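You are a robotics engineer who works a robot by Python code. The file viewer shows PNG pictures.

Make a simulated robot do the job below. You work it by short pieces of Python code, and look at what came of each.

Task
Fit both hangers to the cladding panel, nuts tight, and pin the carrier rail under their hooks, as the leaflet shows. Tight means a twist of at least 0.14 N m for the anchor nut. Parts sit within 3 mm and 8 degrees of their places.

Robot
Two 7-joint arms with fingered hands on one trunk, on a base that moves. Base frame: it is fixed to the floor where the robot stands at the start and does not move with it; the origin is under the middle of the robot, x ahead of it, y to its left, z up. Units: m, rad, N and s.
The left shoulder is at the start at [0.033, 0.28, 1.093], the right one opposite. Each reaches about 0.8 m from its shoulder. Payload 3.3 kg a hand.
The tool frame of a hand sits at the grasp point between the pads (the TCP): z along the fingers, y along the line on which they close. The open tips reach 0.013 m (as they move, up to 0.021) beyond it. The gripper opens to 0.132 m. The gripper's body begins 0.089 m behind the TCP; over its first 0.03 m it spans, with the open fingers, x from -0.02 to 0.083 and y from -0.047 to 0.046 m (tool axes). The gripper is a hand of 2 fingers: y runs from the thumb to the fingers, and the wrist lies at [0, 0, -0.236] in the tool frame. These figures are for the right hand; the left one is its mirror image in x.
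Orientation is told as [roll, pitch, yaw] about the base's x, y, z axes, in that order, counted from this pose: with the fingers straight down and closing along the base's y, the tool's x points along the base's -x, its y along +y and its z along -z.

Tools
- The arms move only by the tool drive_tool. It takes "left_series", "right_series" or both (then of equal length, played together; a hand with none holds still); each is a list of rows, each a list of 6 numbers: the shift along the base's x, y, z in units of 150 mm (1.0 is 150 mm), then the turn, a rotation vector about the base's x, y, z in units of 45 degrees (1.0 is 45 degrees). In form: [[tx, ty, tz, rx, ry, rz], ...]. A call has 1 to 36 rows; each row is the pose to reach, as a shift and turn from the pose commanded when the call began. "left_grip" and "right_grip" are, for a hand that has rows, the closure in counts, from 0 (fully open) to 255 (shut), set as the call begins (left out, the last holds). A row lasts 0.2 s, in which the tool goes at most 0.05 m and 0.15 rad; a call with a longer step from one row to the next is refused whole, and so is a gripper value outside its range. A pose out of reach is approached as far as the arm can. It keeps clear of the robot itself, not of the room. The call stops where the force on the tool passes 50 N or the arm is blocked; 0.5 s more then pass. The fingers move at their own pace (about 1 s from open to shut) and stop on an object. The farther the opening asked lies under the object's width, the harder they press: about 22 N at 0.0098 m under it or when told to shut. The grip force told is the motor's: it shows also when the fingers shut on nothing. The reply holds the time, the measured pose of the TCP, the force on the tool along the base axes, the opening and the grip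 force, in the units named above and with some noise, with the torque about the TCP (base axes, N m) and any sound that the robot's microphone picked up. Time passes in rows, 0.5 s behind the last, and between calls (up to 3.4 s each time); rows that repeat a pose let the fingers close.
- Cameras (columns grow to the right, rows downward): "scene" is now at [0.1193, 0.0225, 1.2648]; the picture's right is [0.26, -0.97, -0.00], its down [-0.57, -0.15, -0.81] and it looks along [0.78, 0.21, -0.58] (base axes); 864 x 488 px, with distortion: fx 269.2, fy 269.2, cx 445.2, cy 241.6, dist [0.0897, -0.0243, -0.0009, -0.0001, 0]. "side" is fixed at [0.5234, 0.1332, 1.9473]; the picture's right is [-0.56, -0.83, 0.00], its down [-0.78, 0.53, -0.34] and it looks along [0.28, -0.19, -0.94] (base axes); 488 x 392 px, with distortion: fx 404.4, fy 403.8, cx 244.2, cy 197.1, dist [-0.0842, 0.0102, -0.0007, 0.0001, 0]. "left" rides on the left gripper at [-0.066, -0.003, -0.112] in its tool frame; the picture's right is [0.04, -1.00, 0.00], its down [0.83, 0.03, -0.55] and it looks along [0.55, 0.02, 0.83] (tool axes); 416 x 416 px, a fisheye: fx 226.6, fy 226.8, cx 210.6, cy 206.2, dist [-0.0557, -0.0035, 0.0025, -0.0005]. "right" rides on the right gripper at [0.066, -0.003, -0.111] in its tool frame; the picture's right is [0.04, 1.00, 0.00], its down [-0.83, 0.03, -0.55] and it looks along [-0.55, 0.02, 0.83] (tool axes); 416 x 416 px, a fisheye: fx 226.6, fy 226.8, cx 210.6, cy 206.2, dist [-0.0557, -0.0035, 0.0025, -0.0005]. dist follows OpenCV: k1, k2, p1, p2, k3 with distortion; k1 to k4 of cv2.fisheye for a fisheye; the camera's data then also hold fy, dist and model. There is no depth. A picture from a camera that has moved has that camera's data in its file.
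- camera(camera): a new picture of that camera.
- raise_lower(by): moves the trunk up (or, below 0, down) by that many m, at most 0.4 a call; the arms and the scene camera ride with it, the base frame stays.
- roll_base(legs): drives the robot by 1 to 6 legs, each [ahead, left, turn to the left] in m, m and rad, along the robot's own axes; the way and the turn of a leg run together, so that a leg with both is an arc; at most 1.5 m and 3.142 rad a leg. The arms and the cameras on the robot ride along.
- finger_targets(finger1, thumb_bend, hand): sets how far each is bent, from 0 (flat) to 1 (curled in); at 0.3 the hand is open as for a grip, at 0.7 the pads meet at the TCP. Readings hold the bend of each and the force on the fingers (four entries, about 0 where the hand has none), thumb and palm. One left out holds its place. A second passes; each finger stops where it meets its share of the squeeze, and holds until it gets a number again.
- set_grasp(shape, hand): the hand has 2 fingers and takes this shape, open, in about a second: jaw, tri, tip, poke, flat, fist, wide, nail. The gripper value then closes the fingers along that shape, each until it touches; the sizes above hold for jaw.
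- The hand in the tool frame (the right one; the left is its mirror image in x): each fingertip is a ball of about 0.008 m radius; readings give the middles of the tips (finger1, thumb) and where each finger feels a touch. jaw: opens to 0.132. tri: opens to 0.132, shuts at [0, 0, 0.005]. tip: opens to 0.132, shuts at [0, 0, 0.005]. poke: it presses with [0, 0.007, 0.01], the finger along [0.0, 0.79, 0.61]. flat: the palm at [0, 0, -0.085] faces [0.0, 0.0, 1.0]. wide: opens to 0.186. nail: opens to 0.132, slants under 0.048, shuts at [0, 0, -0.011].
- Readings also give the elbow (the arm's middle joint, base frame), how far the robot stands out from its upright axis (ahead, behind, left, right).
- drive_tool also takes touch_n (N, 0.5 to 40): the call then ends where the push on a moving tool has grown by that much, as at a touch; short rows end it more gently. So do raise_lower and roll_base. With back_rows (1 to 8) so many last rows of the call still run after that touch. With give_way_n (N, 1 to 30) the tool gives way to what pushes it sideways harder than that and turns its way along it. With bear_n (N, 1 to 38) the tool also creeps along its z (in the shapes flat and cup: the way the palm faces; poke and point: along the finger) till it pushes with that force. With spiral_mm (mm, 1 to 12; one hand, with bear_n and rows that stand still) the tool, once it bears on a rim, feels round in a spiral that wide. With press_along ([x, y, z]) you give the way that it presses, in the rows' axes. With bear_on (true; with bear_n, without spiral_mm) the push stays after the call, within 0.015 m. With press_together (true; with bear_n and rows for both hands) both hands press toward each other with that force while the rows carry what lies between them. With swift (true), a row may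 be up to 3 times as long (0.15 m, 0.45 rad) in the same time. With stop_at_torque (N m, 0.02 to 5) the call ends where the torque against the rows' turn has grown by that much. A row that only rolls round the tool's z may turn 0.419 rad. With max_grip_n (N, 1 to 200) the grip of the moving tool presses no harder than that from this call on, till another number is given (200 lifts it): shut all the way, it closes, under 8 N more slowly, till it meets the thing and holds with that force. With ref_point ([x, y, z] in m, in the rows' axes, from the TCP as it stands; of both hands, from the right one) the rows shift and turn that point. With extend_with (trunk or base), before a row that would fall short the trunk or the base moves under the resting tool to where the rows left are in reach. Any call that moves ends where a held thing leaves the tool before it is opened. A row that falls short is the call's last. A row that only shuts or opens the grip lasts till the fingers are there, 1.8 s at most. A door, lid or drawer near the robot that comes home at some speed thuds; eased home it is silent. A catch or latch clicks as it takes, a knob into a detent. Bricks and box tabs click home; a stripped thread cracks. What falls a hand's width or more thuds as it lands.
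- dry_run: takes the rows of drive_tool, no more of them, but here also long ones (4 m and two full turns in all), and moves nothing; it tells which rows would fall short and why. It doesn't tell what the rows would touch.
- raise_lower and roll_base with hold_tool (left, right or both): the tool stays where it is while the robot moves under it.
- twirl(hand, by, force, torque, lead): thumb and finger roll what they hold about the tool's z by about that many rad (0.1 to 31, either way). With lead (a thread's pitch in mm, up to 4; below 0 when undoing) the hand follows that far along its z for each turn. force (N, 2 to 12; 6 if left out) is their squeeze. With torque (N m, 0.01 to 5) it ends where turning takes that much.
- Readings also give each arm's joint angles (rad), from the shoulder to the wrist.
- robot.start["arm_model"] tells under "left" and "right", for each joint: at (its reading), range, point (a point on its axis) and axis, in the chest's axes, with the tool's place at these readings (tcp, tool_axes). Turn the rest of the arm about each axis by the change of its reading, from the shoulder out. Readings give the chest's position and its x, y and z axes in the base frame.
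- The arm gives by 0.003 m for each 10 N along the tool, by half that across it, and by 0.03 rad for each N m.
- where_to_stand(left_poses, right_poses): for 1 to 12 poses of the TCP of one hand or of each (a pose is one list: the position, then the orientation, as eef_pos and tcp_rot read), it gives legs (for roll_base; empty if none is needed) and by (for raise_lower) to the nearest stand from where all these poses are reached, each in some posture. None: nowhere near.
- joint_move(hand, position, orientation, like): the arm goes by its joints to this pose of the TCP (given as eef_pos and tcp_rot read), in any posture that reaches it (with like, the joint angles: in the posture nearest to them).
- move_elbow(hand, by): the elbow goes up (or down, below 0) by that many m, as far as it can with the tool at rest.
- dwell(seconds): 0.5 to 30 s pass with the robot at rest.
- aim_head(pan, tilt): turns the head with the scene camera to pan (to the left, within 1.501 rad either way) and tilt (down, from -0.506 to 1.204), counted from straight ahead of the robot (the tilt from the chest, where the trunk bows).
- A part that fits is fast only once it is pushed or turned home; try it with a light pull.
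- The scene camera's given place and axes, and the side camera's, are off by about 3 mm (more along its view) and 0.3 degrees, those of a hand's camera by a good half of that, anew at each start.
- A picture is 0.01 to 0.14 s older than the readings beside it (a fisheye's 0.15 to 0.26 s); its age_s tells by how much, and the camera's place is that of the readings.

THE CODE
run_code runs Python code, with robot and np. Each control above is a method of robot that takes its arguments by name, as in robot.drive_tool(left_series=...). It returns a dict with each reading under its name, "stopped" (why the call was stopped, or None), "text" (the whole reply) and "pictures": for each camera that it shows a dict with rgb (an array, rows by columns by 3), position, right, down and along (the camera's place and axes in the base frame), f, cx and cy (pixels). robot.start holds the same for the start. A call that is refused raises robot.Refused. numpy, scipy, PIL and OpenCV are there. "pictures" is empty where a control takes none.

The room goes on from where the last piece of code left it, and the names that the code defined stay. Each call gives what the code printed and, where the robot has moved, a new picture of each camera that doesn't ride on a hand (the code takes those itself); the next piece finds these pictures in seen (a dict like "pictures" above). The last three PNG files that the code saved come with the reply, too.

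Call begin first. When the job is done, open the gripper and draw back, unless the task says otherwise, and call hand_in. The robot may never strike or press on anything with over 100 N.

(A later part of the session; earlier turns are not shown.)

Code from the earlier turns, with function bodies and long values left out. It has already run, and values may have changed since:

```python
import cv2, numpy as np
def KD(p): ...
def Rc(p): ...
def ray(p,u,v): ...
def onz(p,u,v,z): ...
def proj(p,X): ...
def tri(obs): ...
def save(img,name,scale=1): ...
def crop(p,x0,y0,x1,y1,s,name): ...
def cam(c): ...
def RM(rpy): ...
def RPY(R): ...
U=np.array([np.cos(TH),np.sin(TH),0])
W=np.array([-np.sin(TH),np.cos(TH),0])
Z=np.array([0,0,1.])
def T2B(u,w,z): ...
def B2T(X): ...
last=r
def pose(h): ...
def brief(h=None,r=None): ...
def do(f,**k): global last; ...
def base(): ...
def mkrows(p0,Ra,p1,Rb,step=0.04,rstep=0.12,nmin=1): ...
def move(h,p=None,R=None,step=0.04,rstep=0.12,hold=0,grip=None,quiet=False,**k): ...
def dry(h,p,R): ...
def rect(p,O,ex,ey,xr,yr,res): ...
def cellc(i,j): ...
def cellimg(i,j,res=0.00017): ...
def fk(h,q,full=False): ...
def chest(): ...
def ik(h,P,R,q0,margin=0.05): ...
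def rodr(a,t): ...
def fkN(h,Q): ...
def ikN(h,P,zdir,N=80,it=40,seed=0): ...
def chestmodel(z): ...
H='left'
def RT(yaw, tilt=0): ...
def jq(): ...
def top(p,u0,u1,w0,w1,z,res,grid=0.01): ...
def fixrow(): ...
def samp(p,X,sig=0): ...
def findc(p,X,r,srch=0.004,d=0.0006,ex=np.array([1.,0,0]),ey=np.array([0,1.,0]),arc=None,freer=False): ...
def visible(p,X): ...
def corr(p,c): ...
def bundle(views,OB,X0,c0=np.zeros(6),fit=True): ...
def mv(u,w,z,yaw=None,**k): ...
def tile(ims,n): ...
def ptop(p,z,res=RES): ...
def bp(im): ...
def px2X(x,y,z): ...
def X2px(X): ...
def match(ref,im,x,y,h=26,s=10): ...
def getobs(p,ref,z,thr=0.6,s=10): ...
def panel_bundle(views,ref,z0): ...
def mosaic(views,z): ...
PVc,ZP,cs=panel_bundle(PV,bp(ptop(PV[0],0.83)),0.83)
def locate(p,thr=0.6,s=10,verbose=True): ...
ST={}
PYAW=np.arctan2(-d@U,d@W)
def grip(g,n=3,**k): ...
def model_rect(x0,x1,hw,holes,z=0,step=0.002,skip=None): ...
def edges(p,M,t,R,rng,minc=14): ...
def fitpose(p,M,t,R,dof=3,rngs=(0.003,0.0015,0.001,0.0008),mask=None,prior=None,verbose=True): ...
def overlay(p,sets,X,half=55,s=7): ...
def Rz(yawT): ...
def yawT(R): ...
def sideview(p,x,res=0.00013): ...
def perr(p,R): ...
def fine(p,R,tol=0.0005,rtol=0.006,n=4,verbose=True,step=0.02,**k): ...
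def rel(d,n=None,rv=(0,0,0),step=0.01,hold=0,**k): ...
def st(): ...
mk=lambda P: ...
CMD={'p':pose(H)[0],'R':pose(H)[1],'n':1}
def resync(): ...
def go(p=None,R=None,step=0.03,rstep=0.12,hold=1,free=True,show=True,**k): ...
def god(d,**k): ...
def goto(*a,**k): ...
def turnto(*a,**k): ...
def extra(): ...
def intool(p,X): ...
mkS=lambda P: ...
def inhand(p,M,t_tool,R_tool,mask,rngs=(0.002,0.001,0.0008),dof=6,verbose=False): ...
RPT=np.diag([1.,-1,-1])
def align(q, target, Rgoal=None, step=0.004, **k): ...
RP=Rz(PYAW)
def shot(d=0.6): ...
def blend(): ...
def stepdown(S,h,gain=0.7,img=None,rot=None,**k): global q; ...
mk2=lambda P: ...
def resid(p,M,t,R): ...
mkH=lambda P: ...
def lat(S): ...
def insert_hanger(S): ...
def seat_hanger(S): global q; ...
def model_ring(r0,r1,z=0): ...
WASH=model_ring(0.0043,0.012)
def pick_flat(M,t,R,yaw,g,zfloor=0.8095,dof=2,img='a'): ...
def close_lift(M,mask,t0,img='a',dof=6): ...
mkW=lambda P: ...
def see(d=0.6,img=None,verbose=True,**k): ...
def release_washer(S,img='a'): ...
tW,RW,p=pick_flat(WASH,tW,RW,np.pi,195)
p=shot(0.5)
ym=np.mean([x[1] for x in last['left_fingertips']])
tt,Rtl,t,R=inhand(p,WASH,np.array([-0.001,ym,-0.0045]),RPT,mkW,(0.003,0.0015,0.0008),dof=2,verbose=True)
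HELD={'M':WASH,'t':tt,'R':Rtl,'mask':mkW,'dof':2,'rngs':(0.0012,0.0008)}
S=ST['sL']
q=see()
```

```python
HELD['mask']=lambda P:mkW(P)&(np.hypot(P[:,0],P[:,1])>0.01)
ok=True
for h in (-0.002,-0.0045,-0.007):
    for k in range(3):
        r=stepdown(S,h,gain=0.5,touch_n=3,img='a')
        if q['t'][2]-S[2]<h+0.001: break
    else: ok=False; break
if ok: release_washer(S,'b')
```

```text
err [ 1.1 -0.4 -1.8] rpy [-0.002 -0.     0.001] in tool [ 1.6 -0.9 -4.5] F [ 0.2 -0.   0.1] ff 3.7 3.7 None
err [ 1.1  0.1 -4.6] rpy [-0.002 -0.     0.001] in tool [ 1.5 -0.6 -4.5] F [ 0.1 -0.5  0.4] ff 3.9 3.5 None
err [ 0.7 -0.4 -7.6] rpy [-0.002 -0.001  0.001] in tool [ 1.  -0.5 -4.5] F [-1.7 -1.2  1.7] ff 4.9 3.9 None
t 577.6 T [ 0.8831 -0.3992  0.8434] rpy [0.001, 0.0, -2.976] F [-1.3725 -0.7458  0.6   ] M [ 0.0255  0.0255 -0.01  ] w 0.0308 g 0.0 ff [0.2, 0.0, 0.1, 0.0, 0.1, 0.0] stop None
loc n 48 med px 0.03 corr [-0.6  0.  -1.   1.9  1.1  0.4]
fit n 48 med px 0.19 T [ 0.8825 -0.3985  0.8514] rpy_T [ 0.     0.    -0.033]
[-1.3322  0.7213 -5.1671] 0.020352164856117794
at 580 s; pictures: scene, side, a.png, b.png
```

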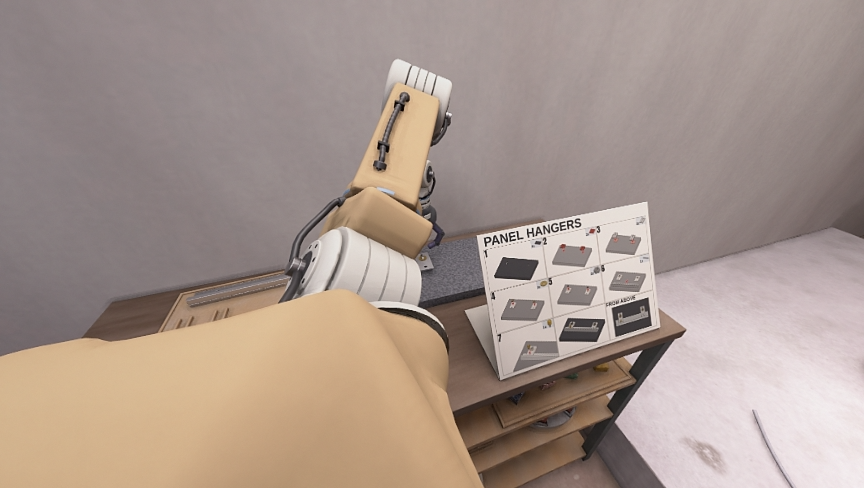

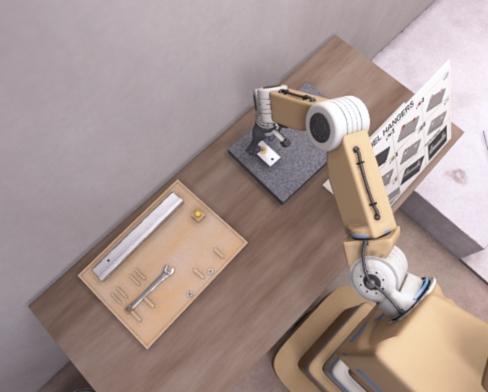

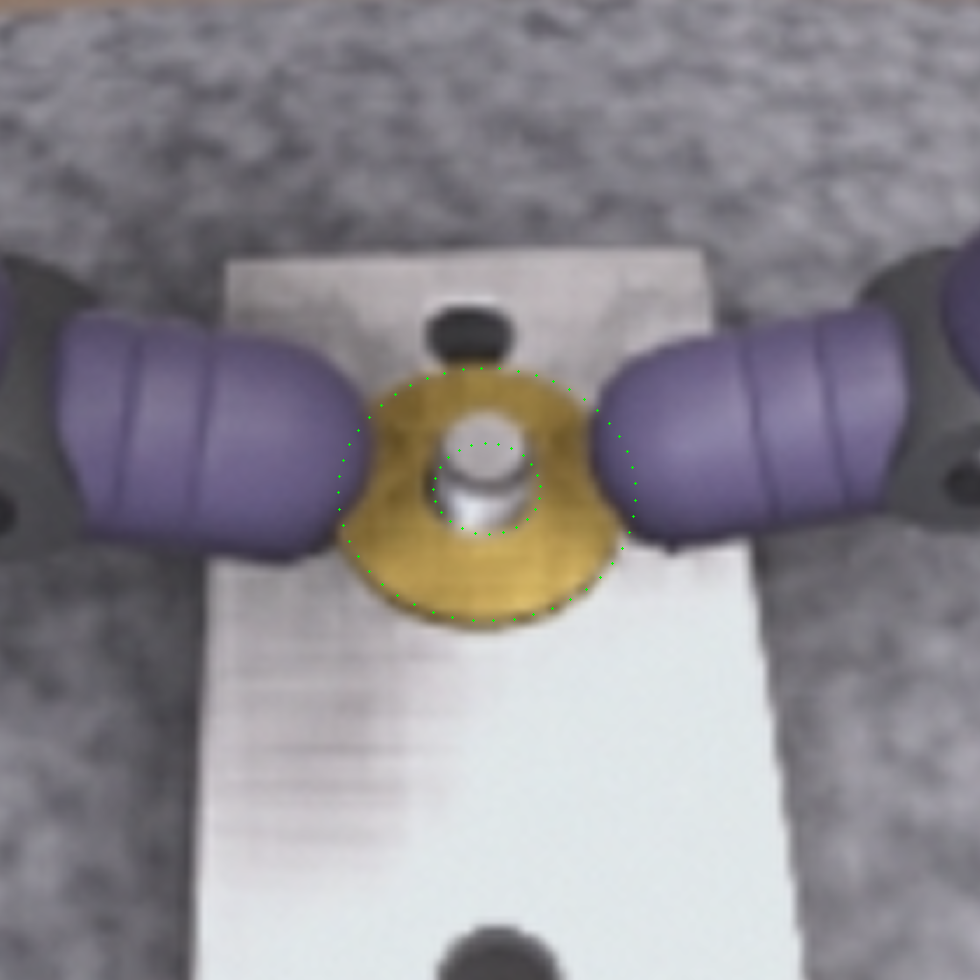

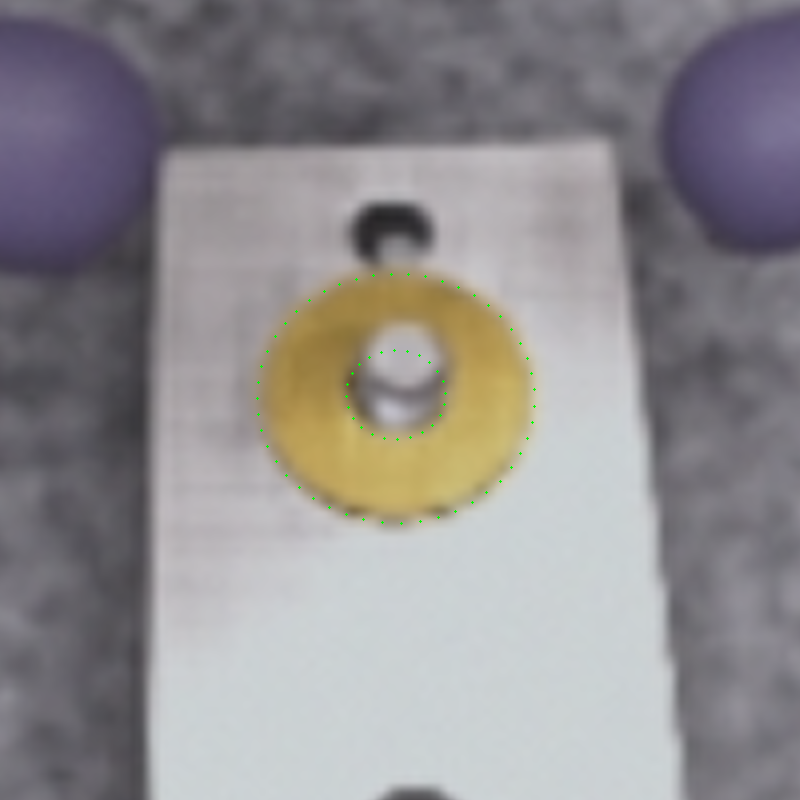

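```python
def look_stud(S,img='a',offs=((-0.07,0,0.003),(0.02,0,0.02)),half=32,s=11,marks=None):
    out=[];ims=[]
    for du,dw,dz in offs:
        tgt=S+du*U+dw*W+dz*Z
        if CMD['p'][2]<S[2]+0.018 and np.linalg.norm((tgt-CMD['p'])[:2])>0.02: go(np.r_[CMD['p'][:2],S[2]+0.02],step=0.01,show=False)
        go(np.r_[tgt[:2],max(tgt[2],S[2]+0.02)],step=0.02,show=False)
        if tgt[2]<S[2]+0.02: go(tgt,step=0.01,show=False)
        qq=locate(shot(),verbose=False); out.append(qq); ims.append(overlay(qq,marks or [],S-0.006*Z,half,s))
    save(np.hstack(ims),img); return out
ring=lambda S,z,r:np.array([[S[0]+r*np.cos(a),S[1]+r*np.sin(a),z] for a in np.arange(0,6.28,0.3)])
LV=look_stud(S,marks=[(ring(S,ZP+0.0168,0.012),(0,255,0))])
go(T2B(0.86,-0.38,0.91),RT(np.pi),show=False)
goto(0.165,0.25,-np.pi/2)
grip(200,2,max_grip_n=200)
go(T2B(0.745,0.005,0.85),RT(np.pi),step=0.03); jq()
p=shot(); NV=[p]
save(top(p,0.70,0.80,-0.11,0.11,0.816,0.00014),'b')
```

```text
base T [0.1603 0.2538] -1.5630000000000002 None
t 591.9 T [0.7441 0.0076 0.8509] rpy [0.0, 0.001, -2.938] F [ 0.0785 -0.1176 -0.1   ] M [-0.0235 -0.0157  0.02  ] w 0.028 g 0.1 ff [0.0, 0.0, 0.0, 0.0, 0.0, 0.1] stop None
q [2.321, 0.559, 2.302, 1.845, 0.353, 0.335, 2.339] elbowT [0.6143 0.036  1.3192] chestz 1.1804
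at 592 s; pictures: scene, side, a.png, b.png
```

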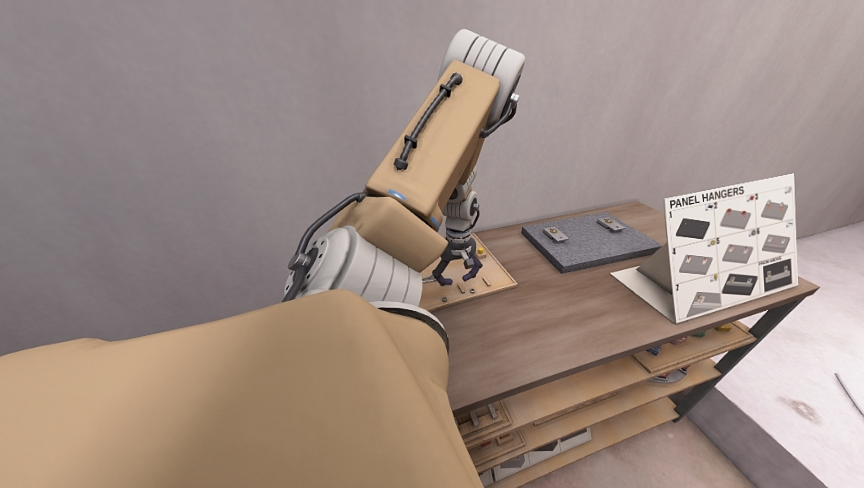

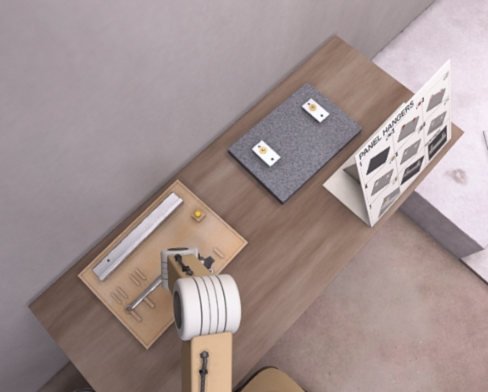

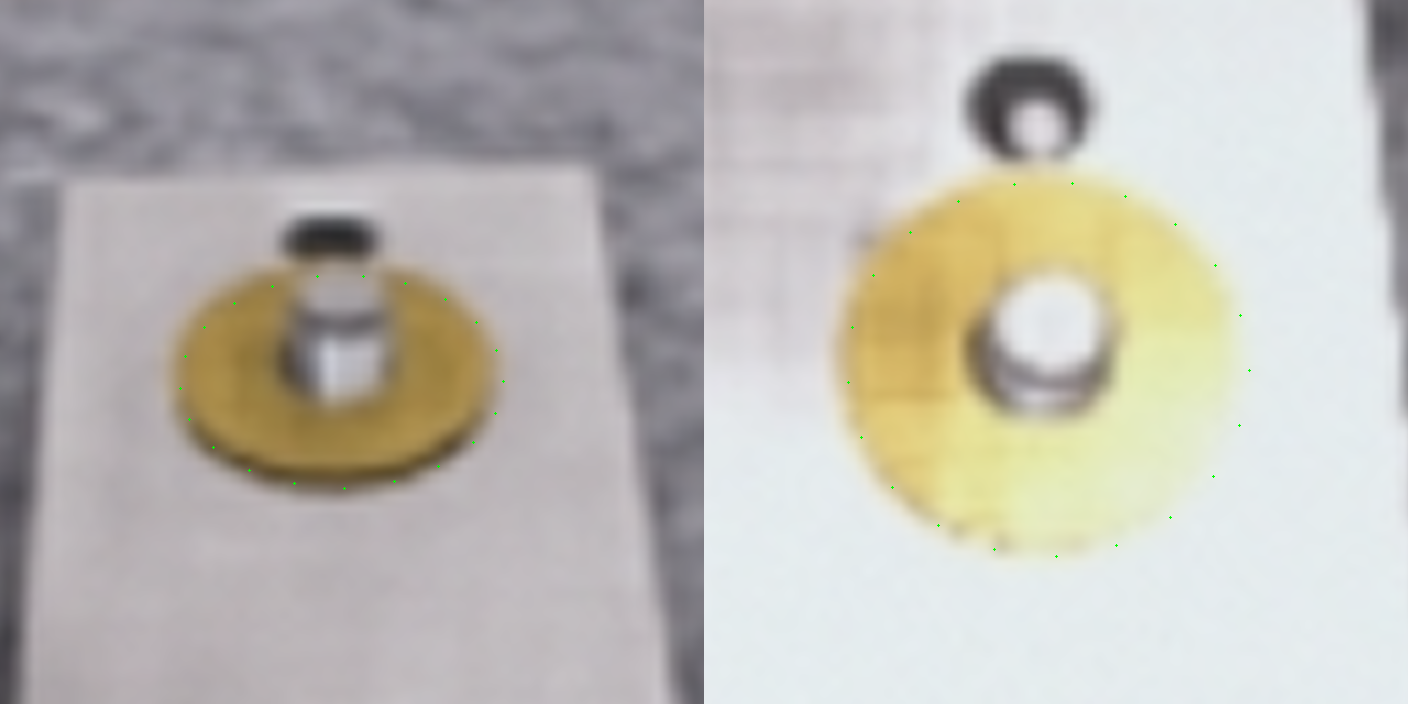

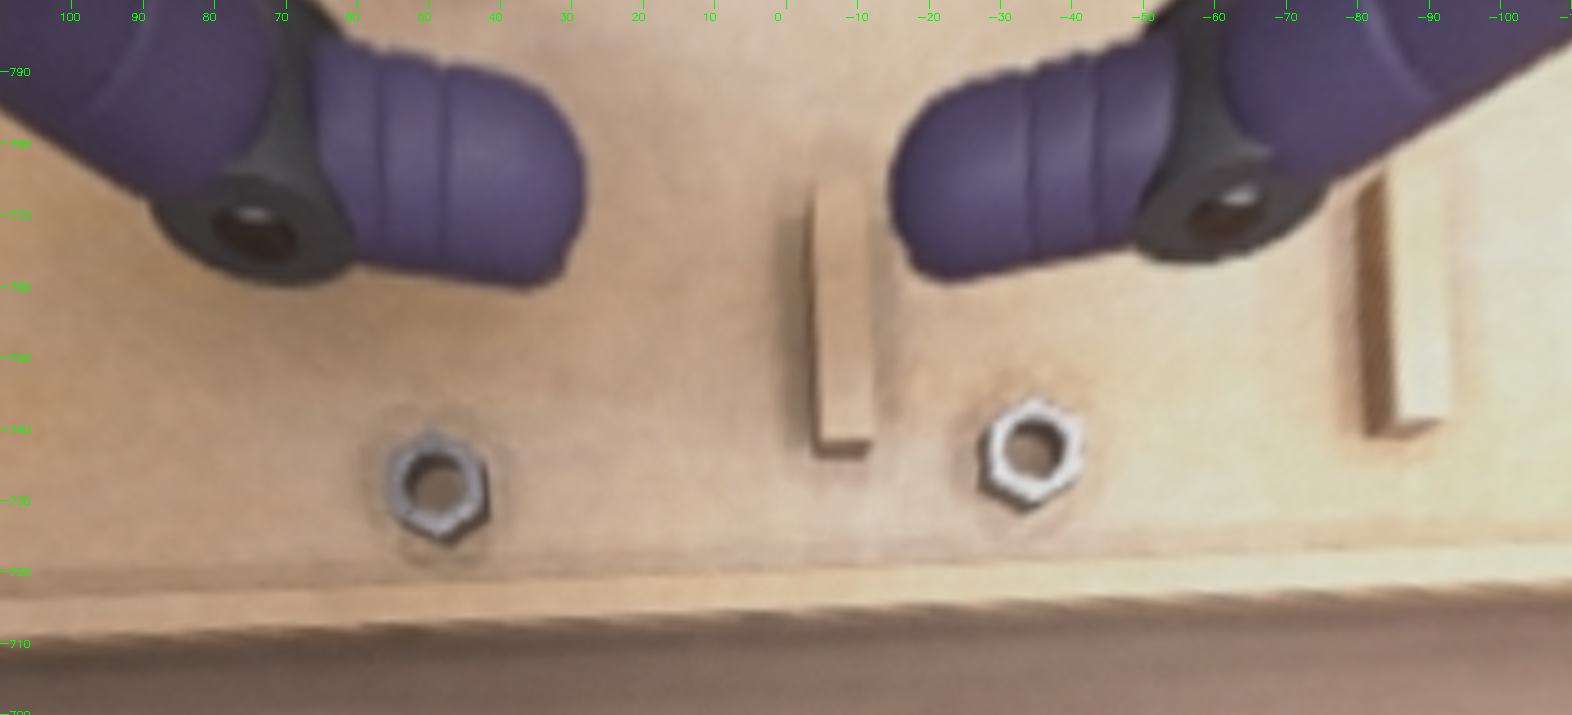

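```python
def model_nut(af=0.013,r0=0.004):
    P=[];N=[]
    for k in range(6):
        a=np.pi/6+k*np.pi/3; n=np.array([np.cos(a),np.sin(a),0]); tg=np.array([-n[1],n[0],0])
        for s in np.linspace(-0.0025,0.0025,6): P.append(n*af/2+s*tg); N.append(n)
    for a in np.arange(0,2*np.pi,2*np.pi/30): P.append([r0*np.cos(a),r0*np.sin(a),0]);N.append([-np.cos(a),-np.sin(a),0])
    return np.array(P),np.array(N)
NUT=model_nut()
grip(208,3)
go(T2B(0.7325,0.049,0.828),RT(np.pi+0.05),step=0.02)
p=shot(); tN,RN=fitpose(p,NUT,T2B(0.7325,0.049,0.816),Rz(0.05),3,rngs=(0.0012,0.001,0.0008)); t4,_=fitpose(p,NUT,tN,RN,4,rngs=(0.0008,0.0008))
NV.append(p)
save(overlay(p,[(NUT[0]@RN.T+tN,(0,255,0))],tN,45,11),'a')
```

```text
t 594.9 T [0.7327 0.0522 0.8279] rpy [0.001, -0.003, -2.899] F [ 0.0979  0.4903 -0.1   ] M [ 0.0098 -0.002   0.    ] w 0.024 g 0.0 ff [0.0, 0.0, 0.0, 0.1, 0.1, 0.0] stop None
fit n 63 med px 0.36 T [0.7335 0.0478 0.816 ] rpy_T [0.     0.     0.1152]
fit n 65 med px 0.37 T [0.7349 0.0479 0.8135] rpy_T [0.     0.     0.1492]
at 596 s; pictures: scene, side, a.png
```

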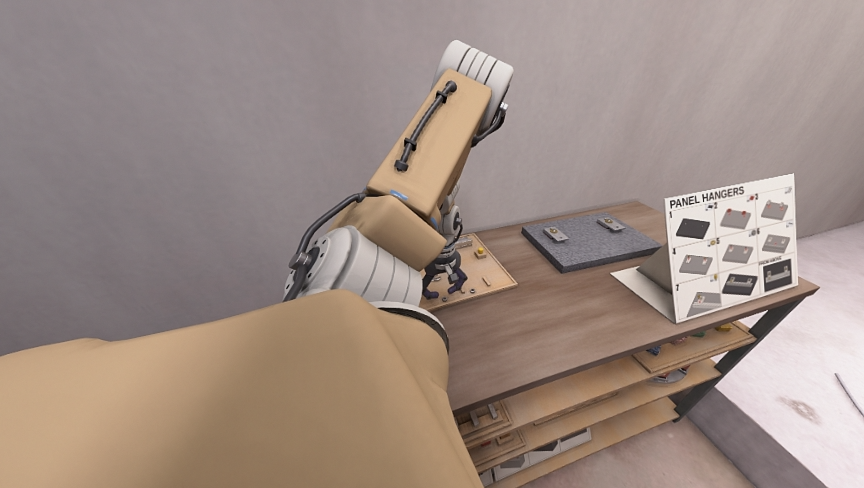

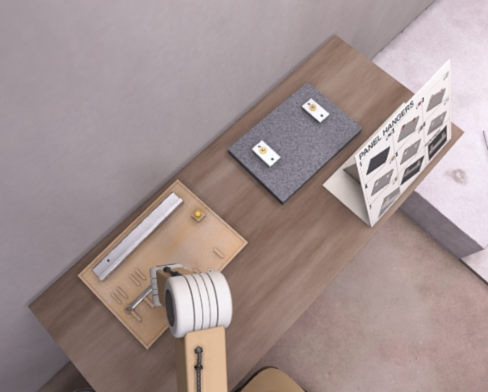

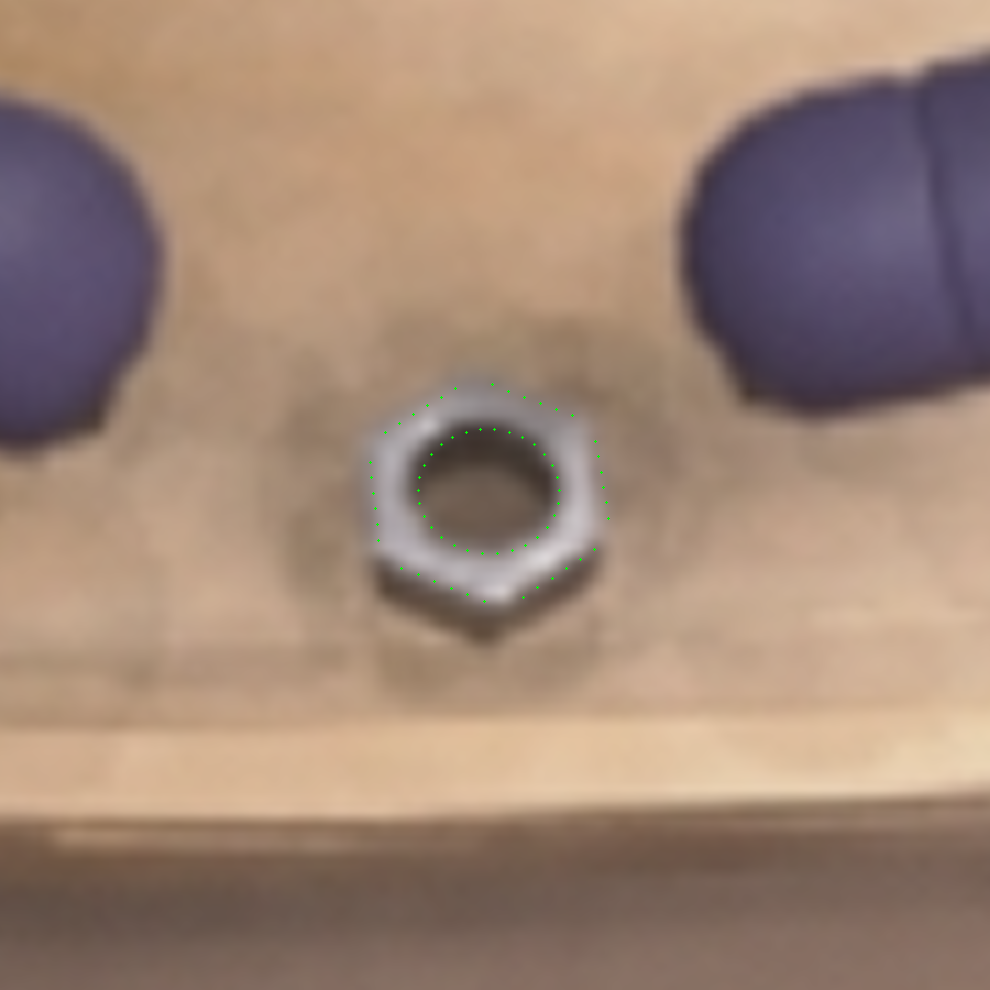

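```python
NUT=model_nut(r0=0.0043)
def pick_nut(t,R,yaw,zfloor=0.8095):
    p=shot(); t,R=fitpose(p,NUT,t,R,3,rngs=(0.0015,0.001,0.0008))
    for i in range(4):
        e=t-p['tcp'][0]; print('off',B2T(e)*1e3)
        if i>1 and np.linalg.norm(e[:2])<0.0009: break
        god(np.r_[e[:2]*0.8,[zfloor+0.008,zfloor+0.001,zfloor+0.001,zfloor+0.001][i]-p['tcp'][0][2]],R=RT(yaw),step=0.003,show=False)
        p=shot(); t,R=fitpose(p,NUT,t,R,3,rngs=(0.0015,0.001,0.0008),verbose=False)
    god(0*Z,hold=7,bear_n=3); print(last['left_fingertips'])
    p=shot(0.5); t,R=fitpose(p,NUT,t,R,3,rngs=(0.0015,0.001,0.0008)); print('in tool',intool(p,t)*1e3)
    save(overlay(p,[(NUT[0]@R.T+t,(0,255,0))],t,45,10),'a')
    return t,R,p
tN,RN,p=pick_nut(tN,RN,np.pi+0.07)
```

```text
fit n 62 med px 0.13 T [0.7337 0.0481 0.816 ] rpy_T [0.     0.     0.1327]
off [  0.3902  -3.5745 -11.5255]
off [ 1.3196  0.0285 -3.6697]
off [-0.504   0.2256  6.1895]
t 601.3 T [0.7342 0.0485 0.8059] rpy [-0.004, 0.0, -2.876] F [-0.9807  0.1957  3.2   ] M [ 0.0353 -0.0274 -0.04  ] w 0.0249 g 0.1 ff [0.9, 0.0, 0.1, 0.1, 1.8, 0.0] stop None
[[-0.0005, 0.0198, -0.0107], [0.0003, -0.0211, -0.011]]
fit n 66 med px 0.24 T [0.7333 0.0499 0.816 ] rpy_T [0.     0.     0.0691]
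in tool [-0.6856 -0.5005 -9.9848]
at 602 s; pictures: scene, side, a.png
```

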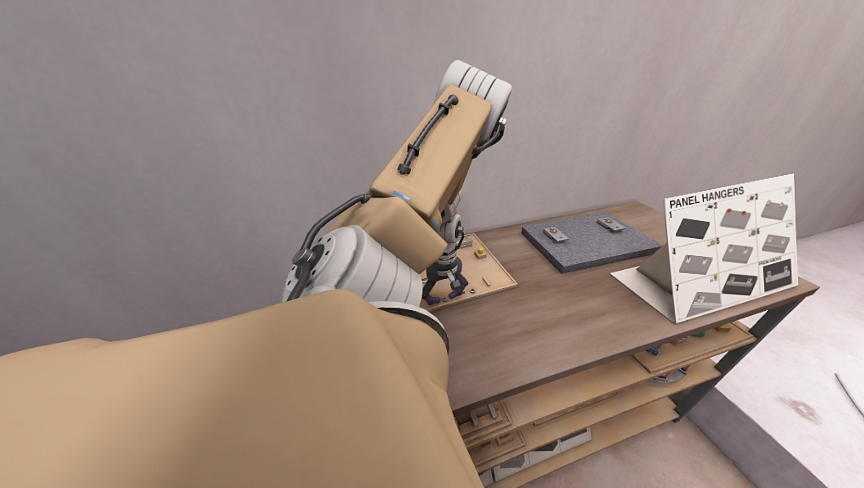

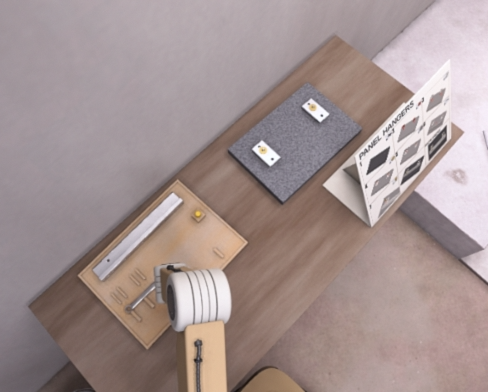

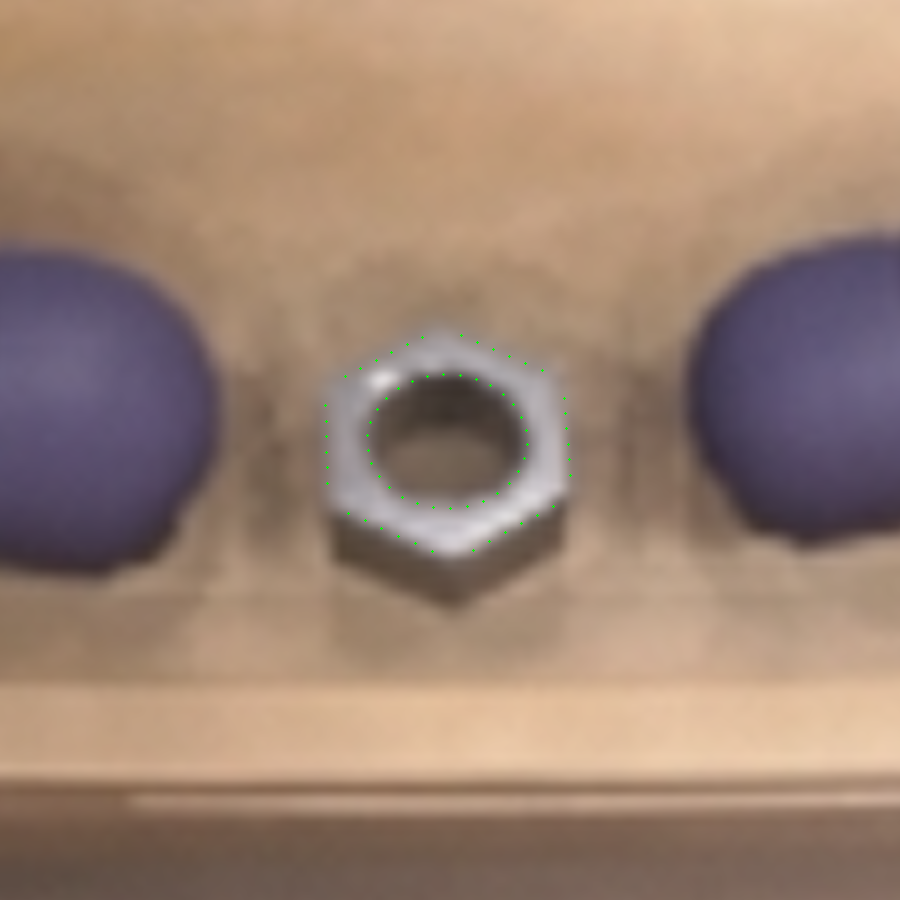

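```python
mkN=lambda P:(np.abs(P[:,1])<0.0042)
def nut_close():
    god(0*Z,hold=8,bear_n=3,left_grip=255,max_grip_n=5); print(last['left_fingertips'])
    p=shot(0.5); a=overlay(p,[],p['tcp'][0]+0.01*Z,45,9)
    god(0.016*Z,step=0.005); print(last['left_fingertips'])
    p=shot(0.5); ym=np.mean([x[1] for x in last['left_fingertips']])
    tt,Rtl,t,R=inhand(p,NUT,np.array([-0.0007,ym,-0.0098]),RPT,mkN,(0.0015,0.001,0.0008),dof=3,verbose=True); print(tt*1e3)
    save(np.hstack([a,overlay(p,[(NUT[0]@R.T+t,(0,255,0))],p['tcp'][0]+0.01*Z,45,9)]),'a')
    return tt,Rtl,p
tt,Rtl,p=nut_close()
```

```text
t 603.8 T [0.7349 0.0486 0.8056] rpy [-0.002, 0.0, -2.878] F [-0.1568 -0.2746  2.3   ] M [0.0314 0.0039 0.    ] w 0.0099 g 5.0 ff [5.0, 0.0, 0.0, 0.0, 4.3, 0.1] stop None
[[-0.0005, 0.0109, -0.0121], [-0.0001, -0.0139, -0.0123]]
t 606.1 T [0.7351 0.05   0.8203] rpy [-0.002, 0.0, -2.876] F [-0.6863 -0.3729 -0.7   ] M [ 0.0235  0.0157 -0.02  ] w 0.0 g 4.4 ff [0.0, 0.0, 0.0, 0.1, 0.0, 0.0] stop stopped in row 5 (left hand): the held thing left the tool; the commanded pose is now the measured one
[[0.0004, 0.0055, -0.0097], [-0.0003, -0.0083, -0.0108]]
fit n 9 med px 0.44 T [0.7344 0.0461 0.8297] rpy_T [-0.0004 -0.     -0.4002]
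[-1.0606  3.0139 -9.7974]
at 607 s; pictures: scene, side, a.png
```

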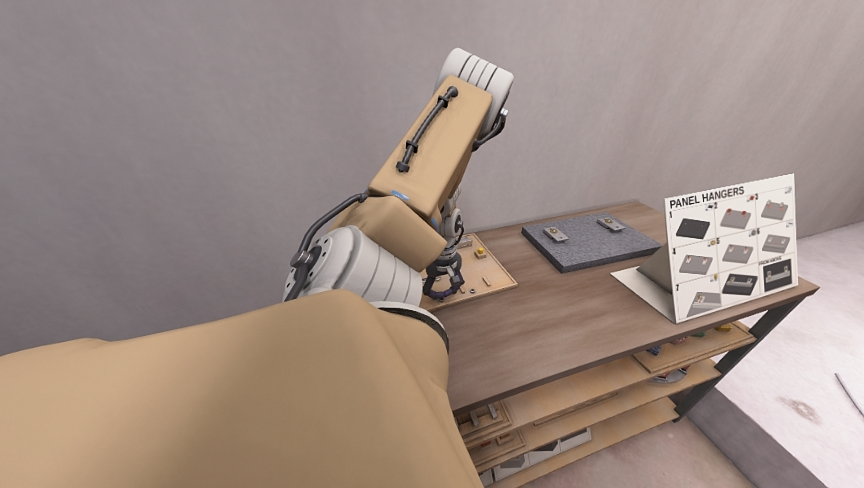

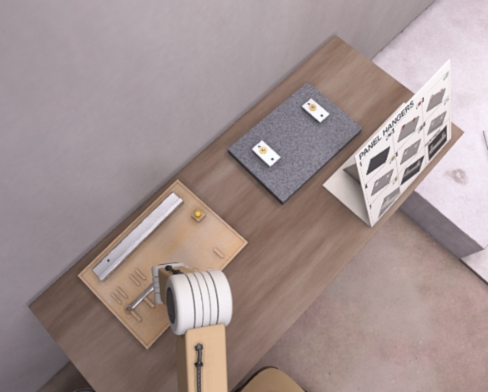

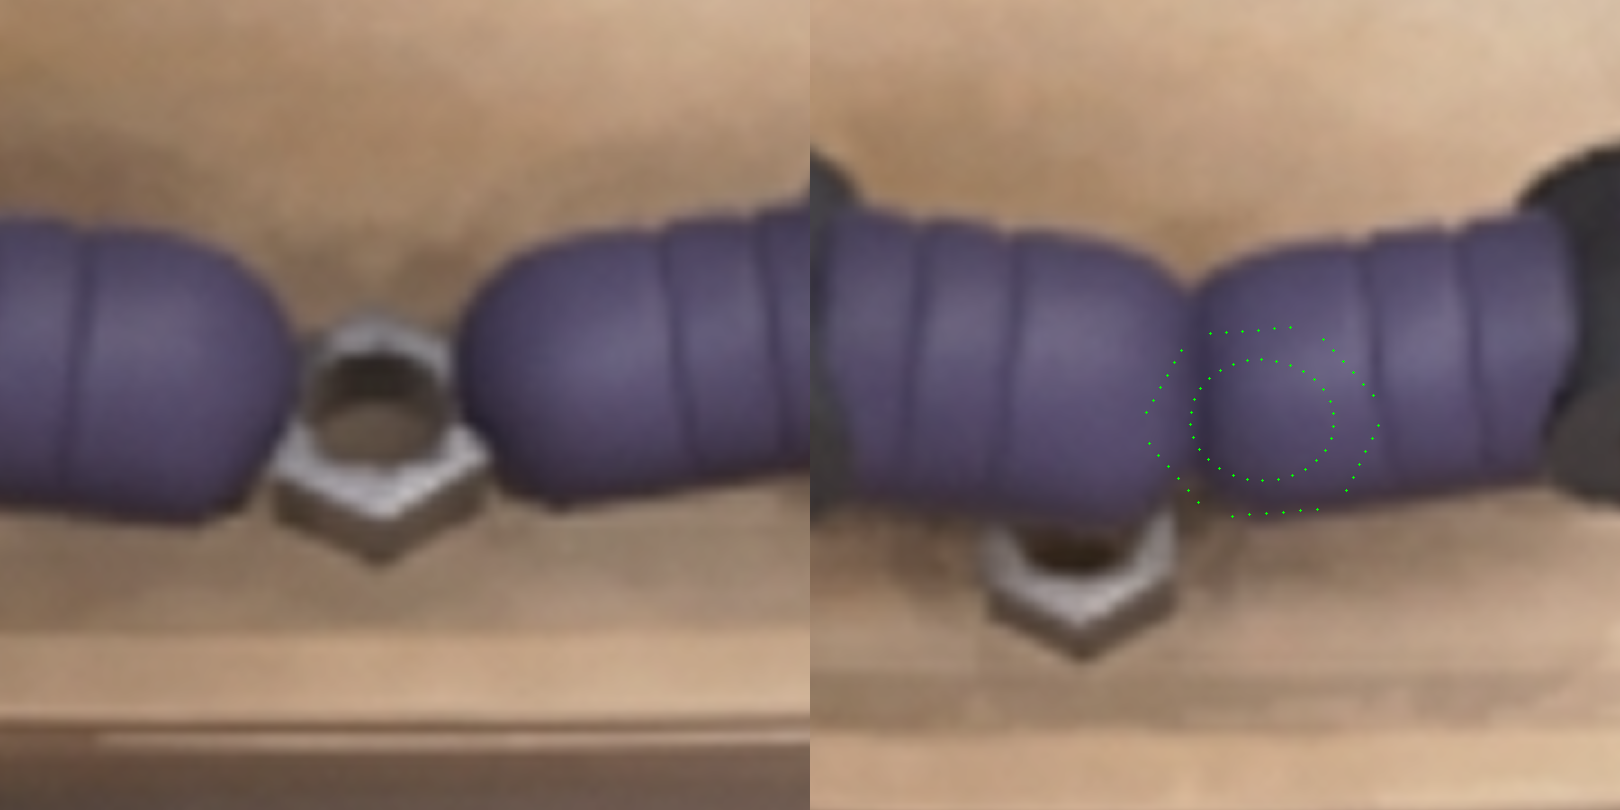

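```python
god(0.006*Z,hold=4,left_grip=205,max_grip_n=200)
p=shot(); 
X,s,_=findc(p,T2B(0.735,0.060,0.816),0.0043,0.006); print(B2T(X),s)
tN,RN=fitpose(p,NUT,X,Rz(0.05),3,rngs=(0.0012,0.001,0.0008))
save(overlay(p,[(NUT[0]@RN.T+tN,(0,255,0))],tN,60,8),'a')
# finger seen from the side by the other camera is not available; magnify the nail
P,Rt=p['tcp']; save(overlay(p,[],P+0.008*Z,45,12),'b')
```

```text
t 607.7 T [0.7347 0.0485 0.8262] rpy [-0.002, 0.0, -2.876] F [0.1176 0.0785 0.6   ] M [-0.0216 -0.0059  0.01  ] w 0.0252 g 0.1 ff [0.1, 0.1, 0.0, 0.0, 0.0, 0.0] stop None
[0.7337 0.0574 0.816 ] 16.253578186035156
fit n 61 med px 0.24 T [0.7337 0.0574 0.816 ] rpy_T [0.     0.     0.0866]
at 608 s; pictures: scene, side, a.png, b.png
```

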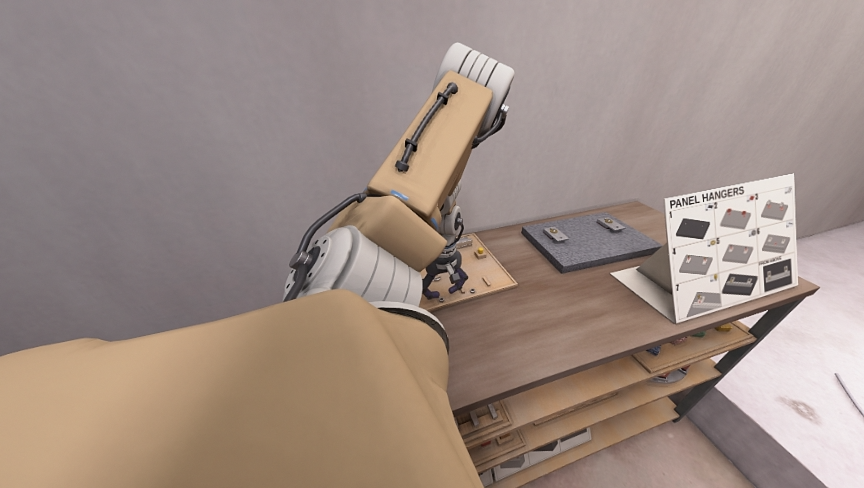

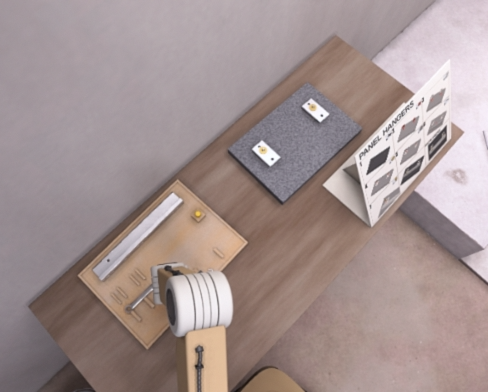

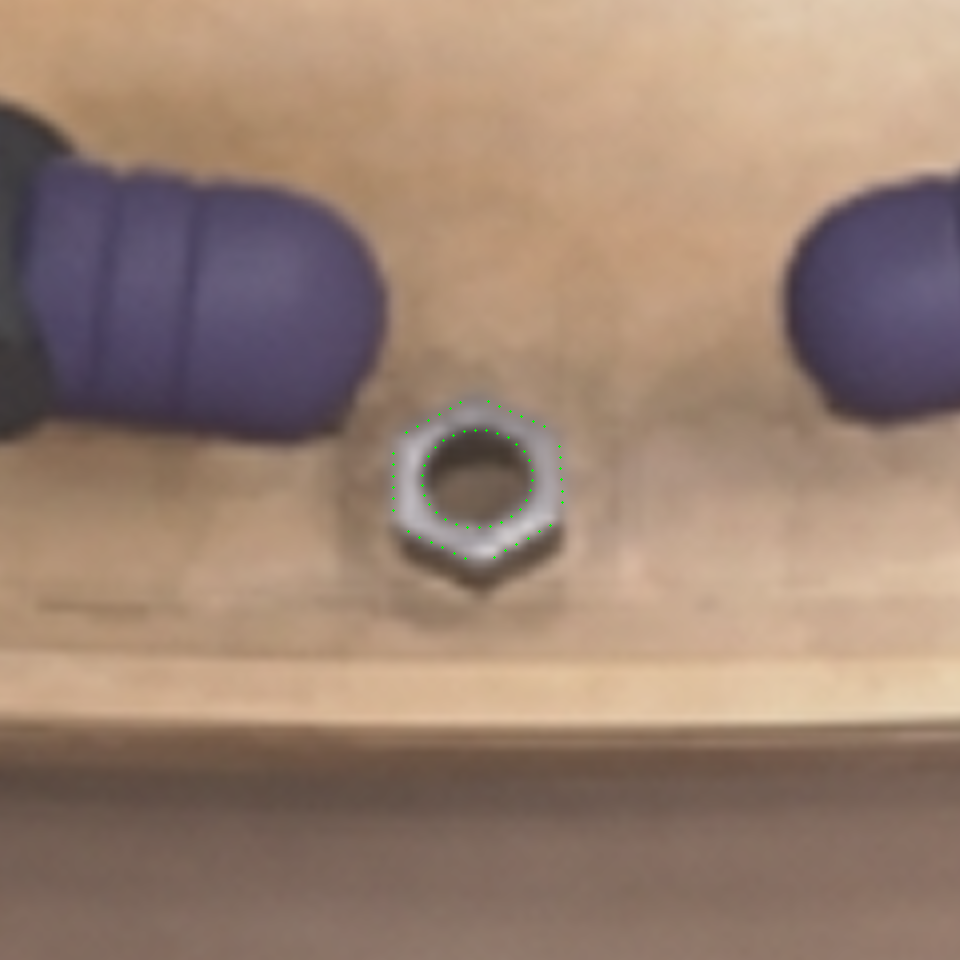

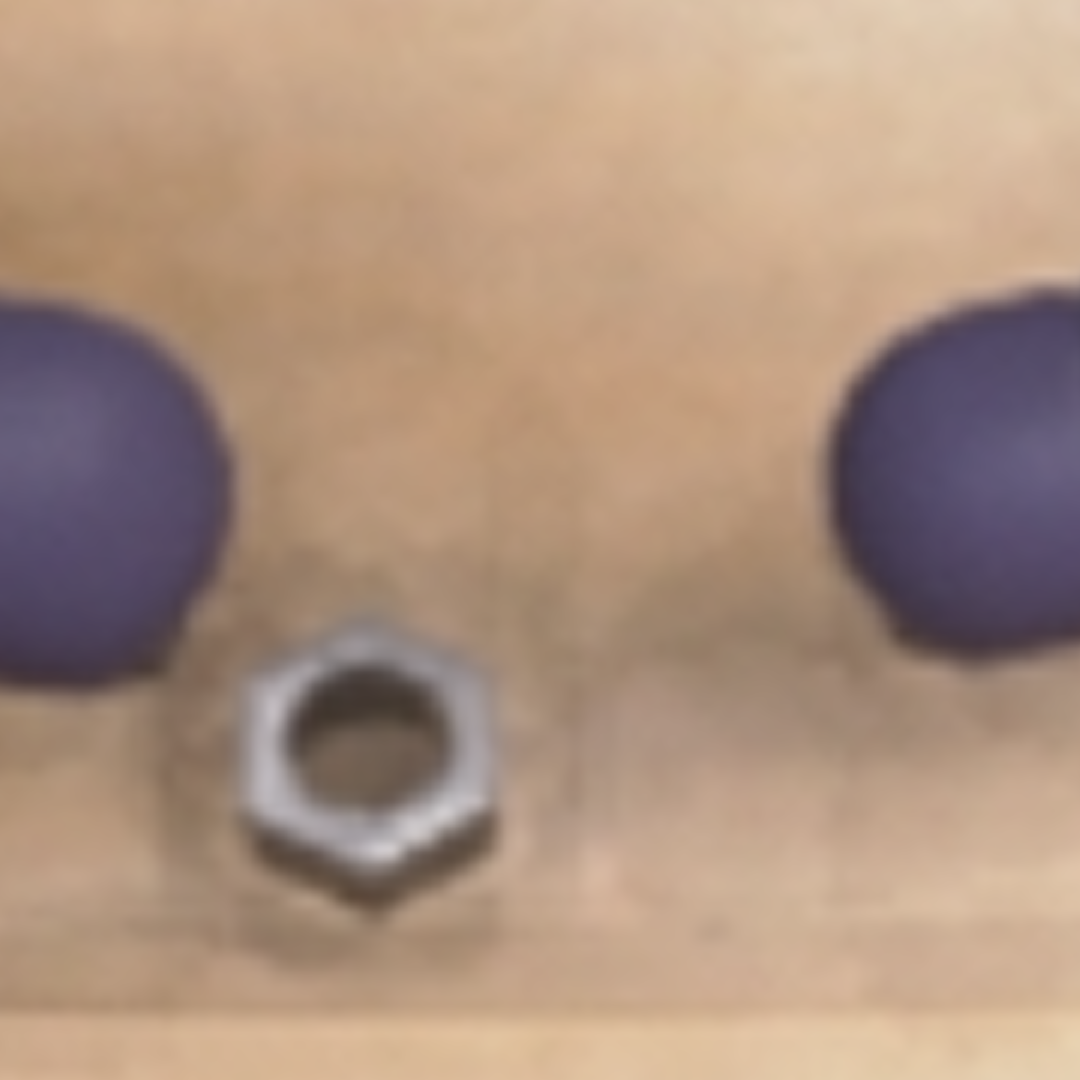

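```python
god(0.02*Z,show=False)
do('set_grasp',shape='tip',hand=H); r=grip(214,5); print(r['left_width'],r['left_fingertips'])
p=shot(); tN,RN=fitpose(p,NUT,tN,RN,3,rngs=(0.0015,0.001,0.0008))
god(np.r_[tN[:2],0.833]-p['tcp'][0],R=RT(np.pi+0.08),step=0.005,show=False)
for i in range(3):
    p=shot(); tN,RN=fitpose(p,NUT,tN,RN,3,rngs=(0.0015,0.001,0.0008),verbose=False); e=tN-p['tcp'][0]; print(B2T(e)*1e3)
    if i and np.linalg.norm(e[:2])<0.0009: break
    god(np.r_[e[:2]*0.8,0.8255-p['tcp'][0][2]],step=0.002,show=False)
def ballz(p): 
    P,Rt=p['tcp']; return [round((P+Rt@np.array(x))[2]*1e3,1) for x in last['left_fingertips']]
for F in (2,5,9):
    god(0*Z,hold=8,bear_n=F); p=shot(0.5); print(F,last['left_fingertips'],ballz(p),last['left_wrist_force'])
    t_,_=fitpose(p,NUT,tN,RN,3,rngs=(0.0015,0.001,0.0008),mask=mkN); print(intool(p,t_)*1e3)
save(overlay(p,[],tN,60,8),'a')
```

```text
0.0199 [[0.0006, 0.018, 0.0055], [0.0007, -0.0195, 0.0056]]
fit n 63 med px 0.16 T [0.7334 0.0578 0.816 ] rpy_T [0.     0.     0.0505]
[ -0.7029   1.2521 -15.4508]
[  0.5166  -0.7109 -10.5914]
t 619.6 T [0.7326 0.0583 0.8224] rpy [-0.003, 0.001, -2.87] F [-0.6865  0.137   1.9   ] M [-0.0314  0.0471  0.    ] w 0.0216 g 0.1 ff [0.8, 0.0, 0.0, 0.0, 0.9, 0.0] stop None
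2 [[0.0006, 0.018, 0.0055], [0.0007, -0.0195, 0.0056]] [np.float64(818.0), np.float64(818.0)] [0.3, 0.0, 2.6]
fit n 42 med px 0.32 T [0.7328 0.0582 0.816 ] rpy_T [0.    0.    0.029]
[-2.1754  0.7028  7.516 ]
t 622.1 T [0.7327 0.0585 0.8225] rpy [-0.003, 0.001, -2.87] F [-0.5097 -0.5101  4.3   ] M [-0.0372 -0.0334  0.02  ] w 0.0218 g 0.1 ff [3.6, 0.0, 0.0, 0.0, 1.7, 0.1] stop None
5 [[0.0006, 0.018, 0.0055], [-0.0002, -0.02, 0.0051]] [np.float64(818.1), np.float64(818.6)] [-0.6, 1.3, 5.4]
fit n 42 med px 0.31 T [0.7328 0.0584 0.816 ] rpy_T [0.     0.     0.0335]
[-2.3212  0.4582  7.6627]
t 624.9 T [0.7344 0.0561 0.8224] rpy [-0.003, 0.002, -2.87] F [-0.7847  0.6665 10.1   ] M [-0.0941 -0.0118  0.    ] w 0.0238 g 1.1 ff [7.4, 0.1, 0.0, 0.0, 1.8, 0.0] stop None
9 [[0.0003, 0.0112, 0.0029], [0.0001, -0.0148, 0.003]] [np.float64(817.8), np.float64(817.8)] [-0.9, 2.6, 3.7]
fit n 39 med px 0.45 T [0.7327 0.0559 0.816 ] rpy_T [0.     0.     0.0453]
[-1.9489  2.1862  4.7353]
at 625 s; pictures: scene, side, a.png
```

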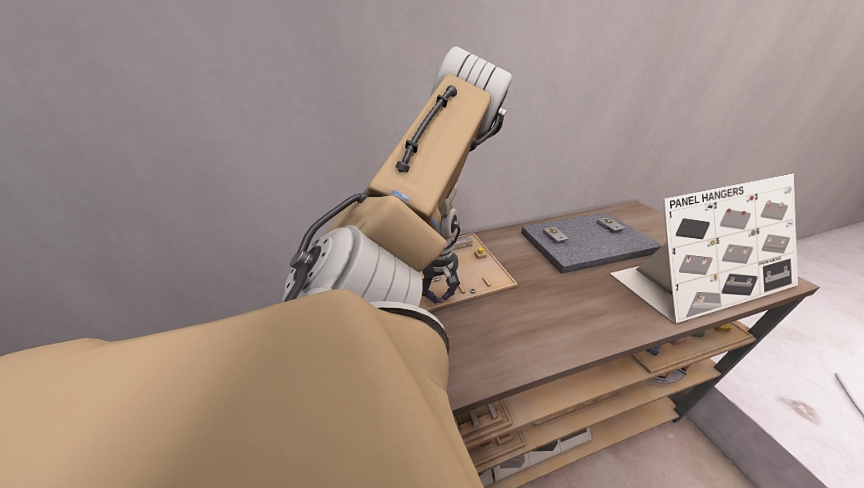

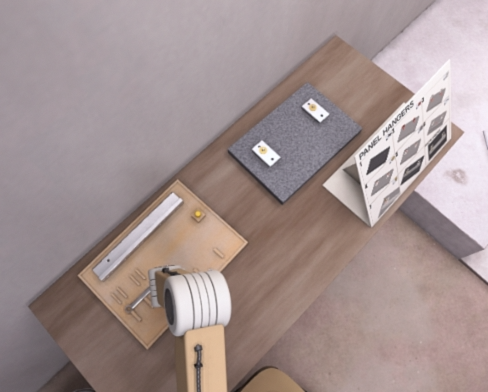

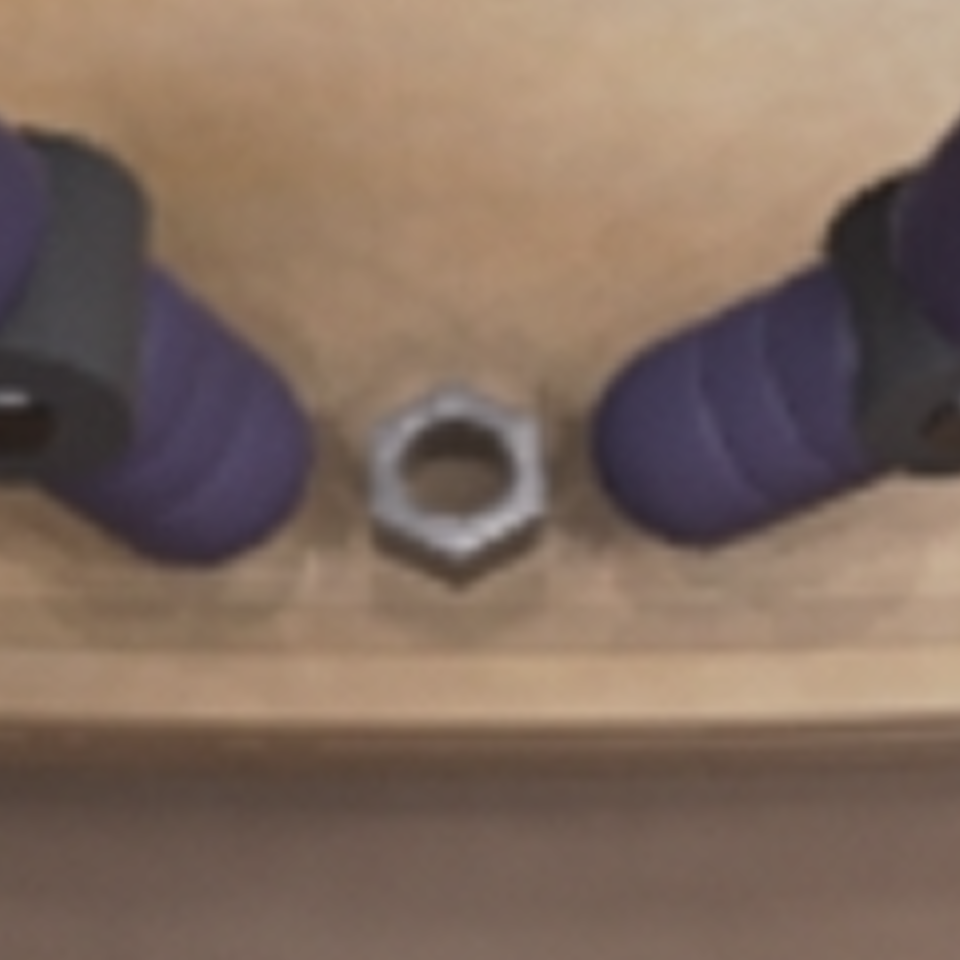

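```python
st(); print(last['left_bend'])
p=shot(0.5); st(); print(last['left_fingertips'],last['left_bend'],ballz(p))
save(overlay(p,[],tN,100,5),'a')
```

```text
t 625.4 T [0.7346 0.0598 0.8209] rpy [-0.003, 0.001, -2.87] F [-0.3737  2.7259  3.7   ] M [0.0667 0.0275 0.02  ] w 0.0189 g 0.0 ff [1.0, 0.0, 0.0, 0.1, 5.3, 0.1] stop None
[0.69, 0.64]
t 626.4 T [0.7345 0.0569 0.823 ] rpy [-0.003, 0.002, -2.87] F [ 1.0396 -0.4114  9.1   ] M [ 0.0235  0.0157 -0.01  ] w 0.0218 g 0.0 ff [3.3, 0.1, 0.1, 0.0, 5.5, 0.0] stop None
[[0.0, 0.0179, 0.0053], [-0.0001, -0.018, 0.0042]] [0.64, 0.63] [np.float64(817.7), np.float64(818.9)]
at 626 s; pictures: scene, side, a.png
```

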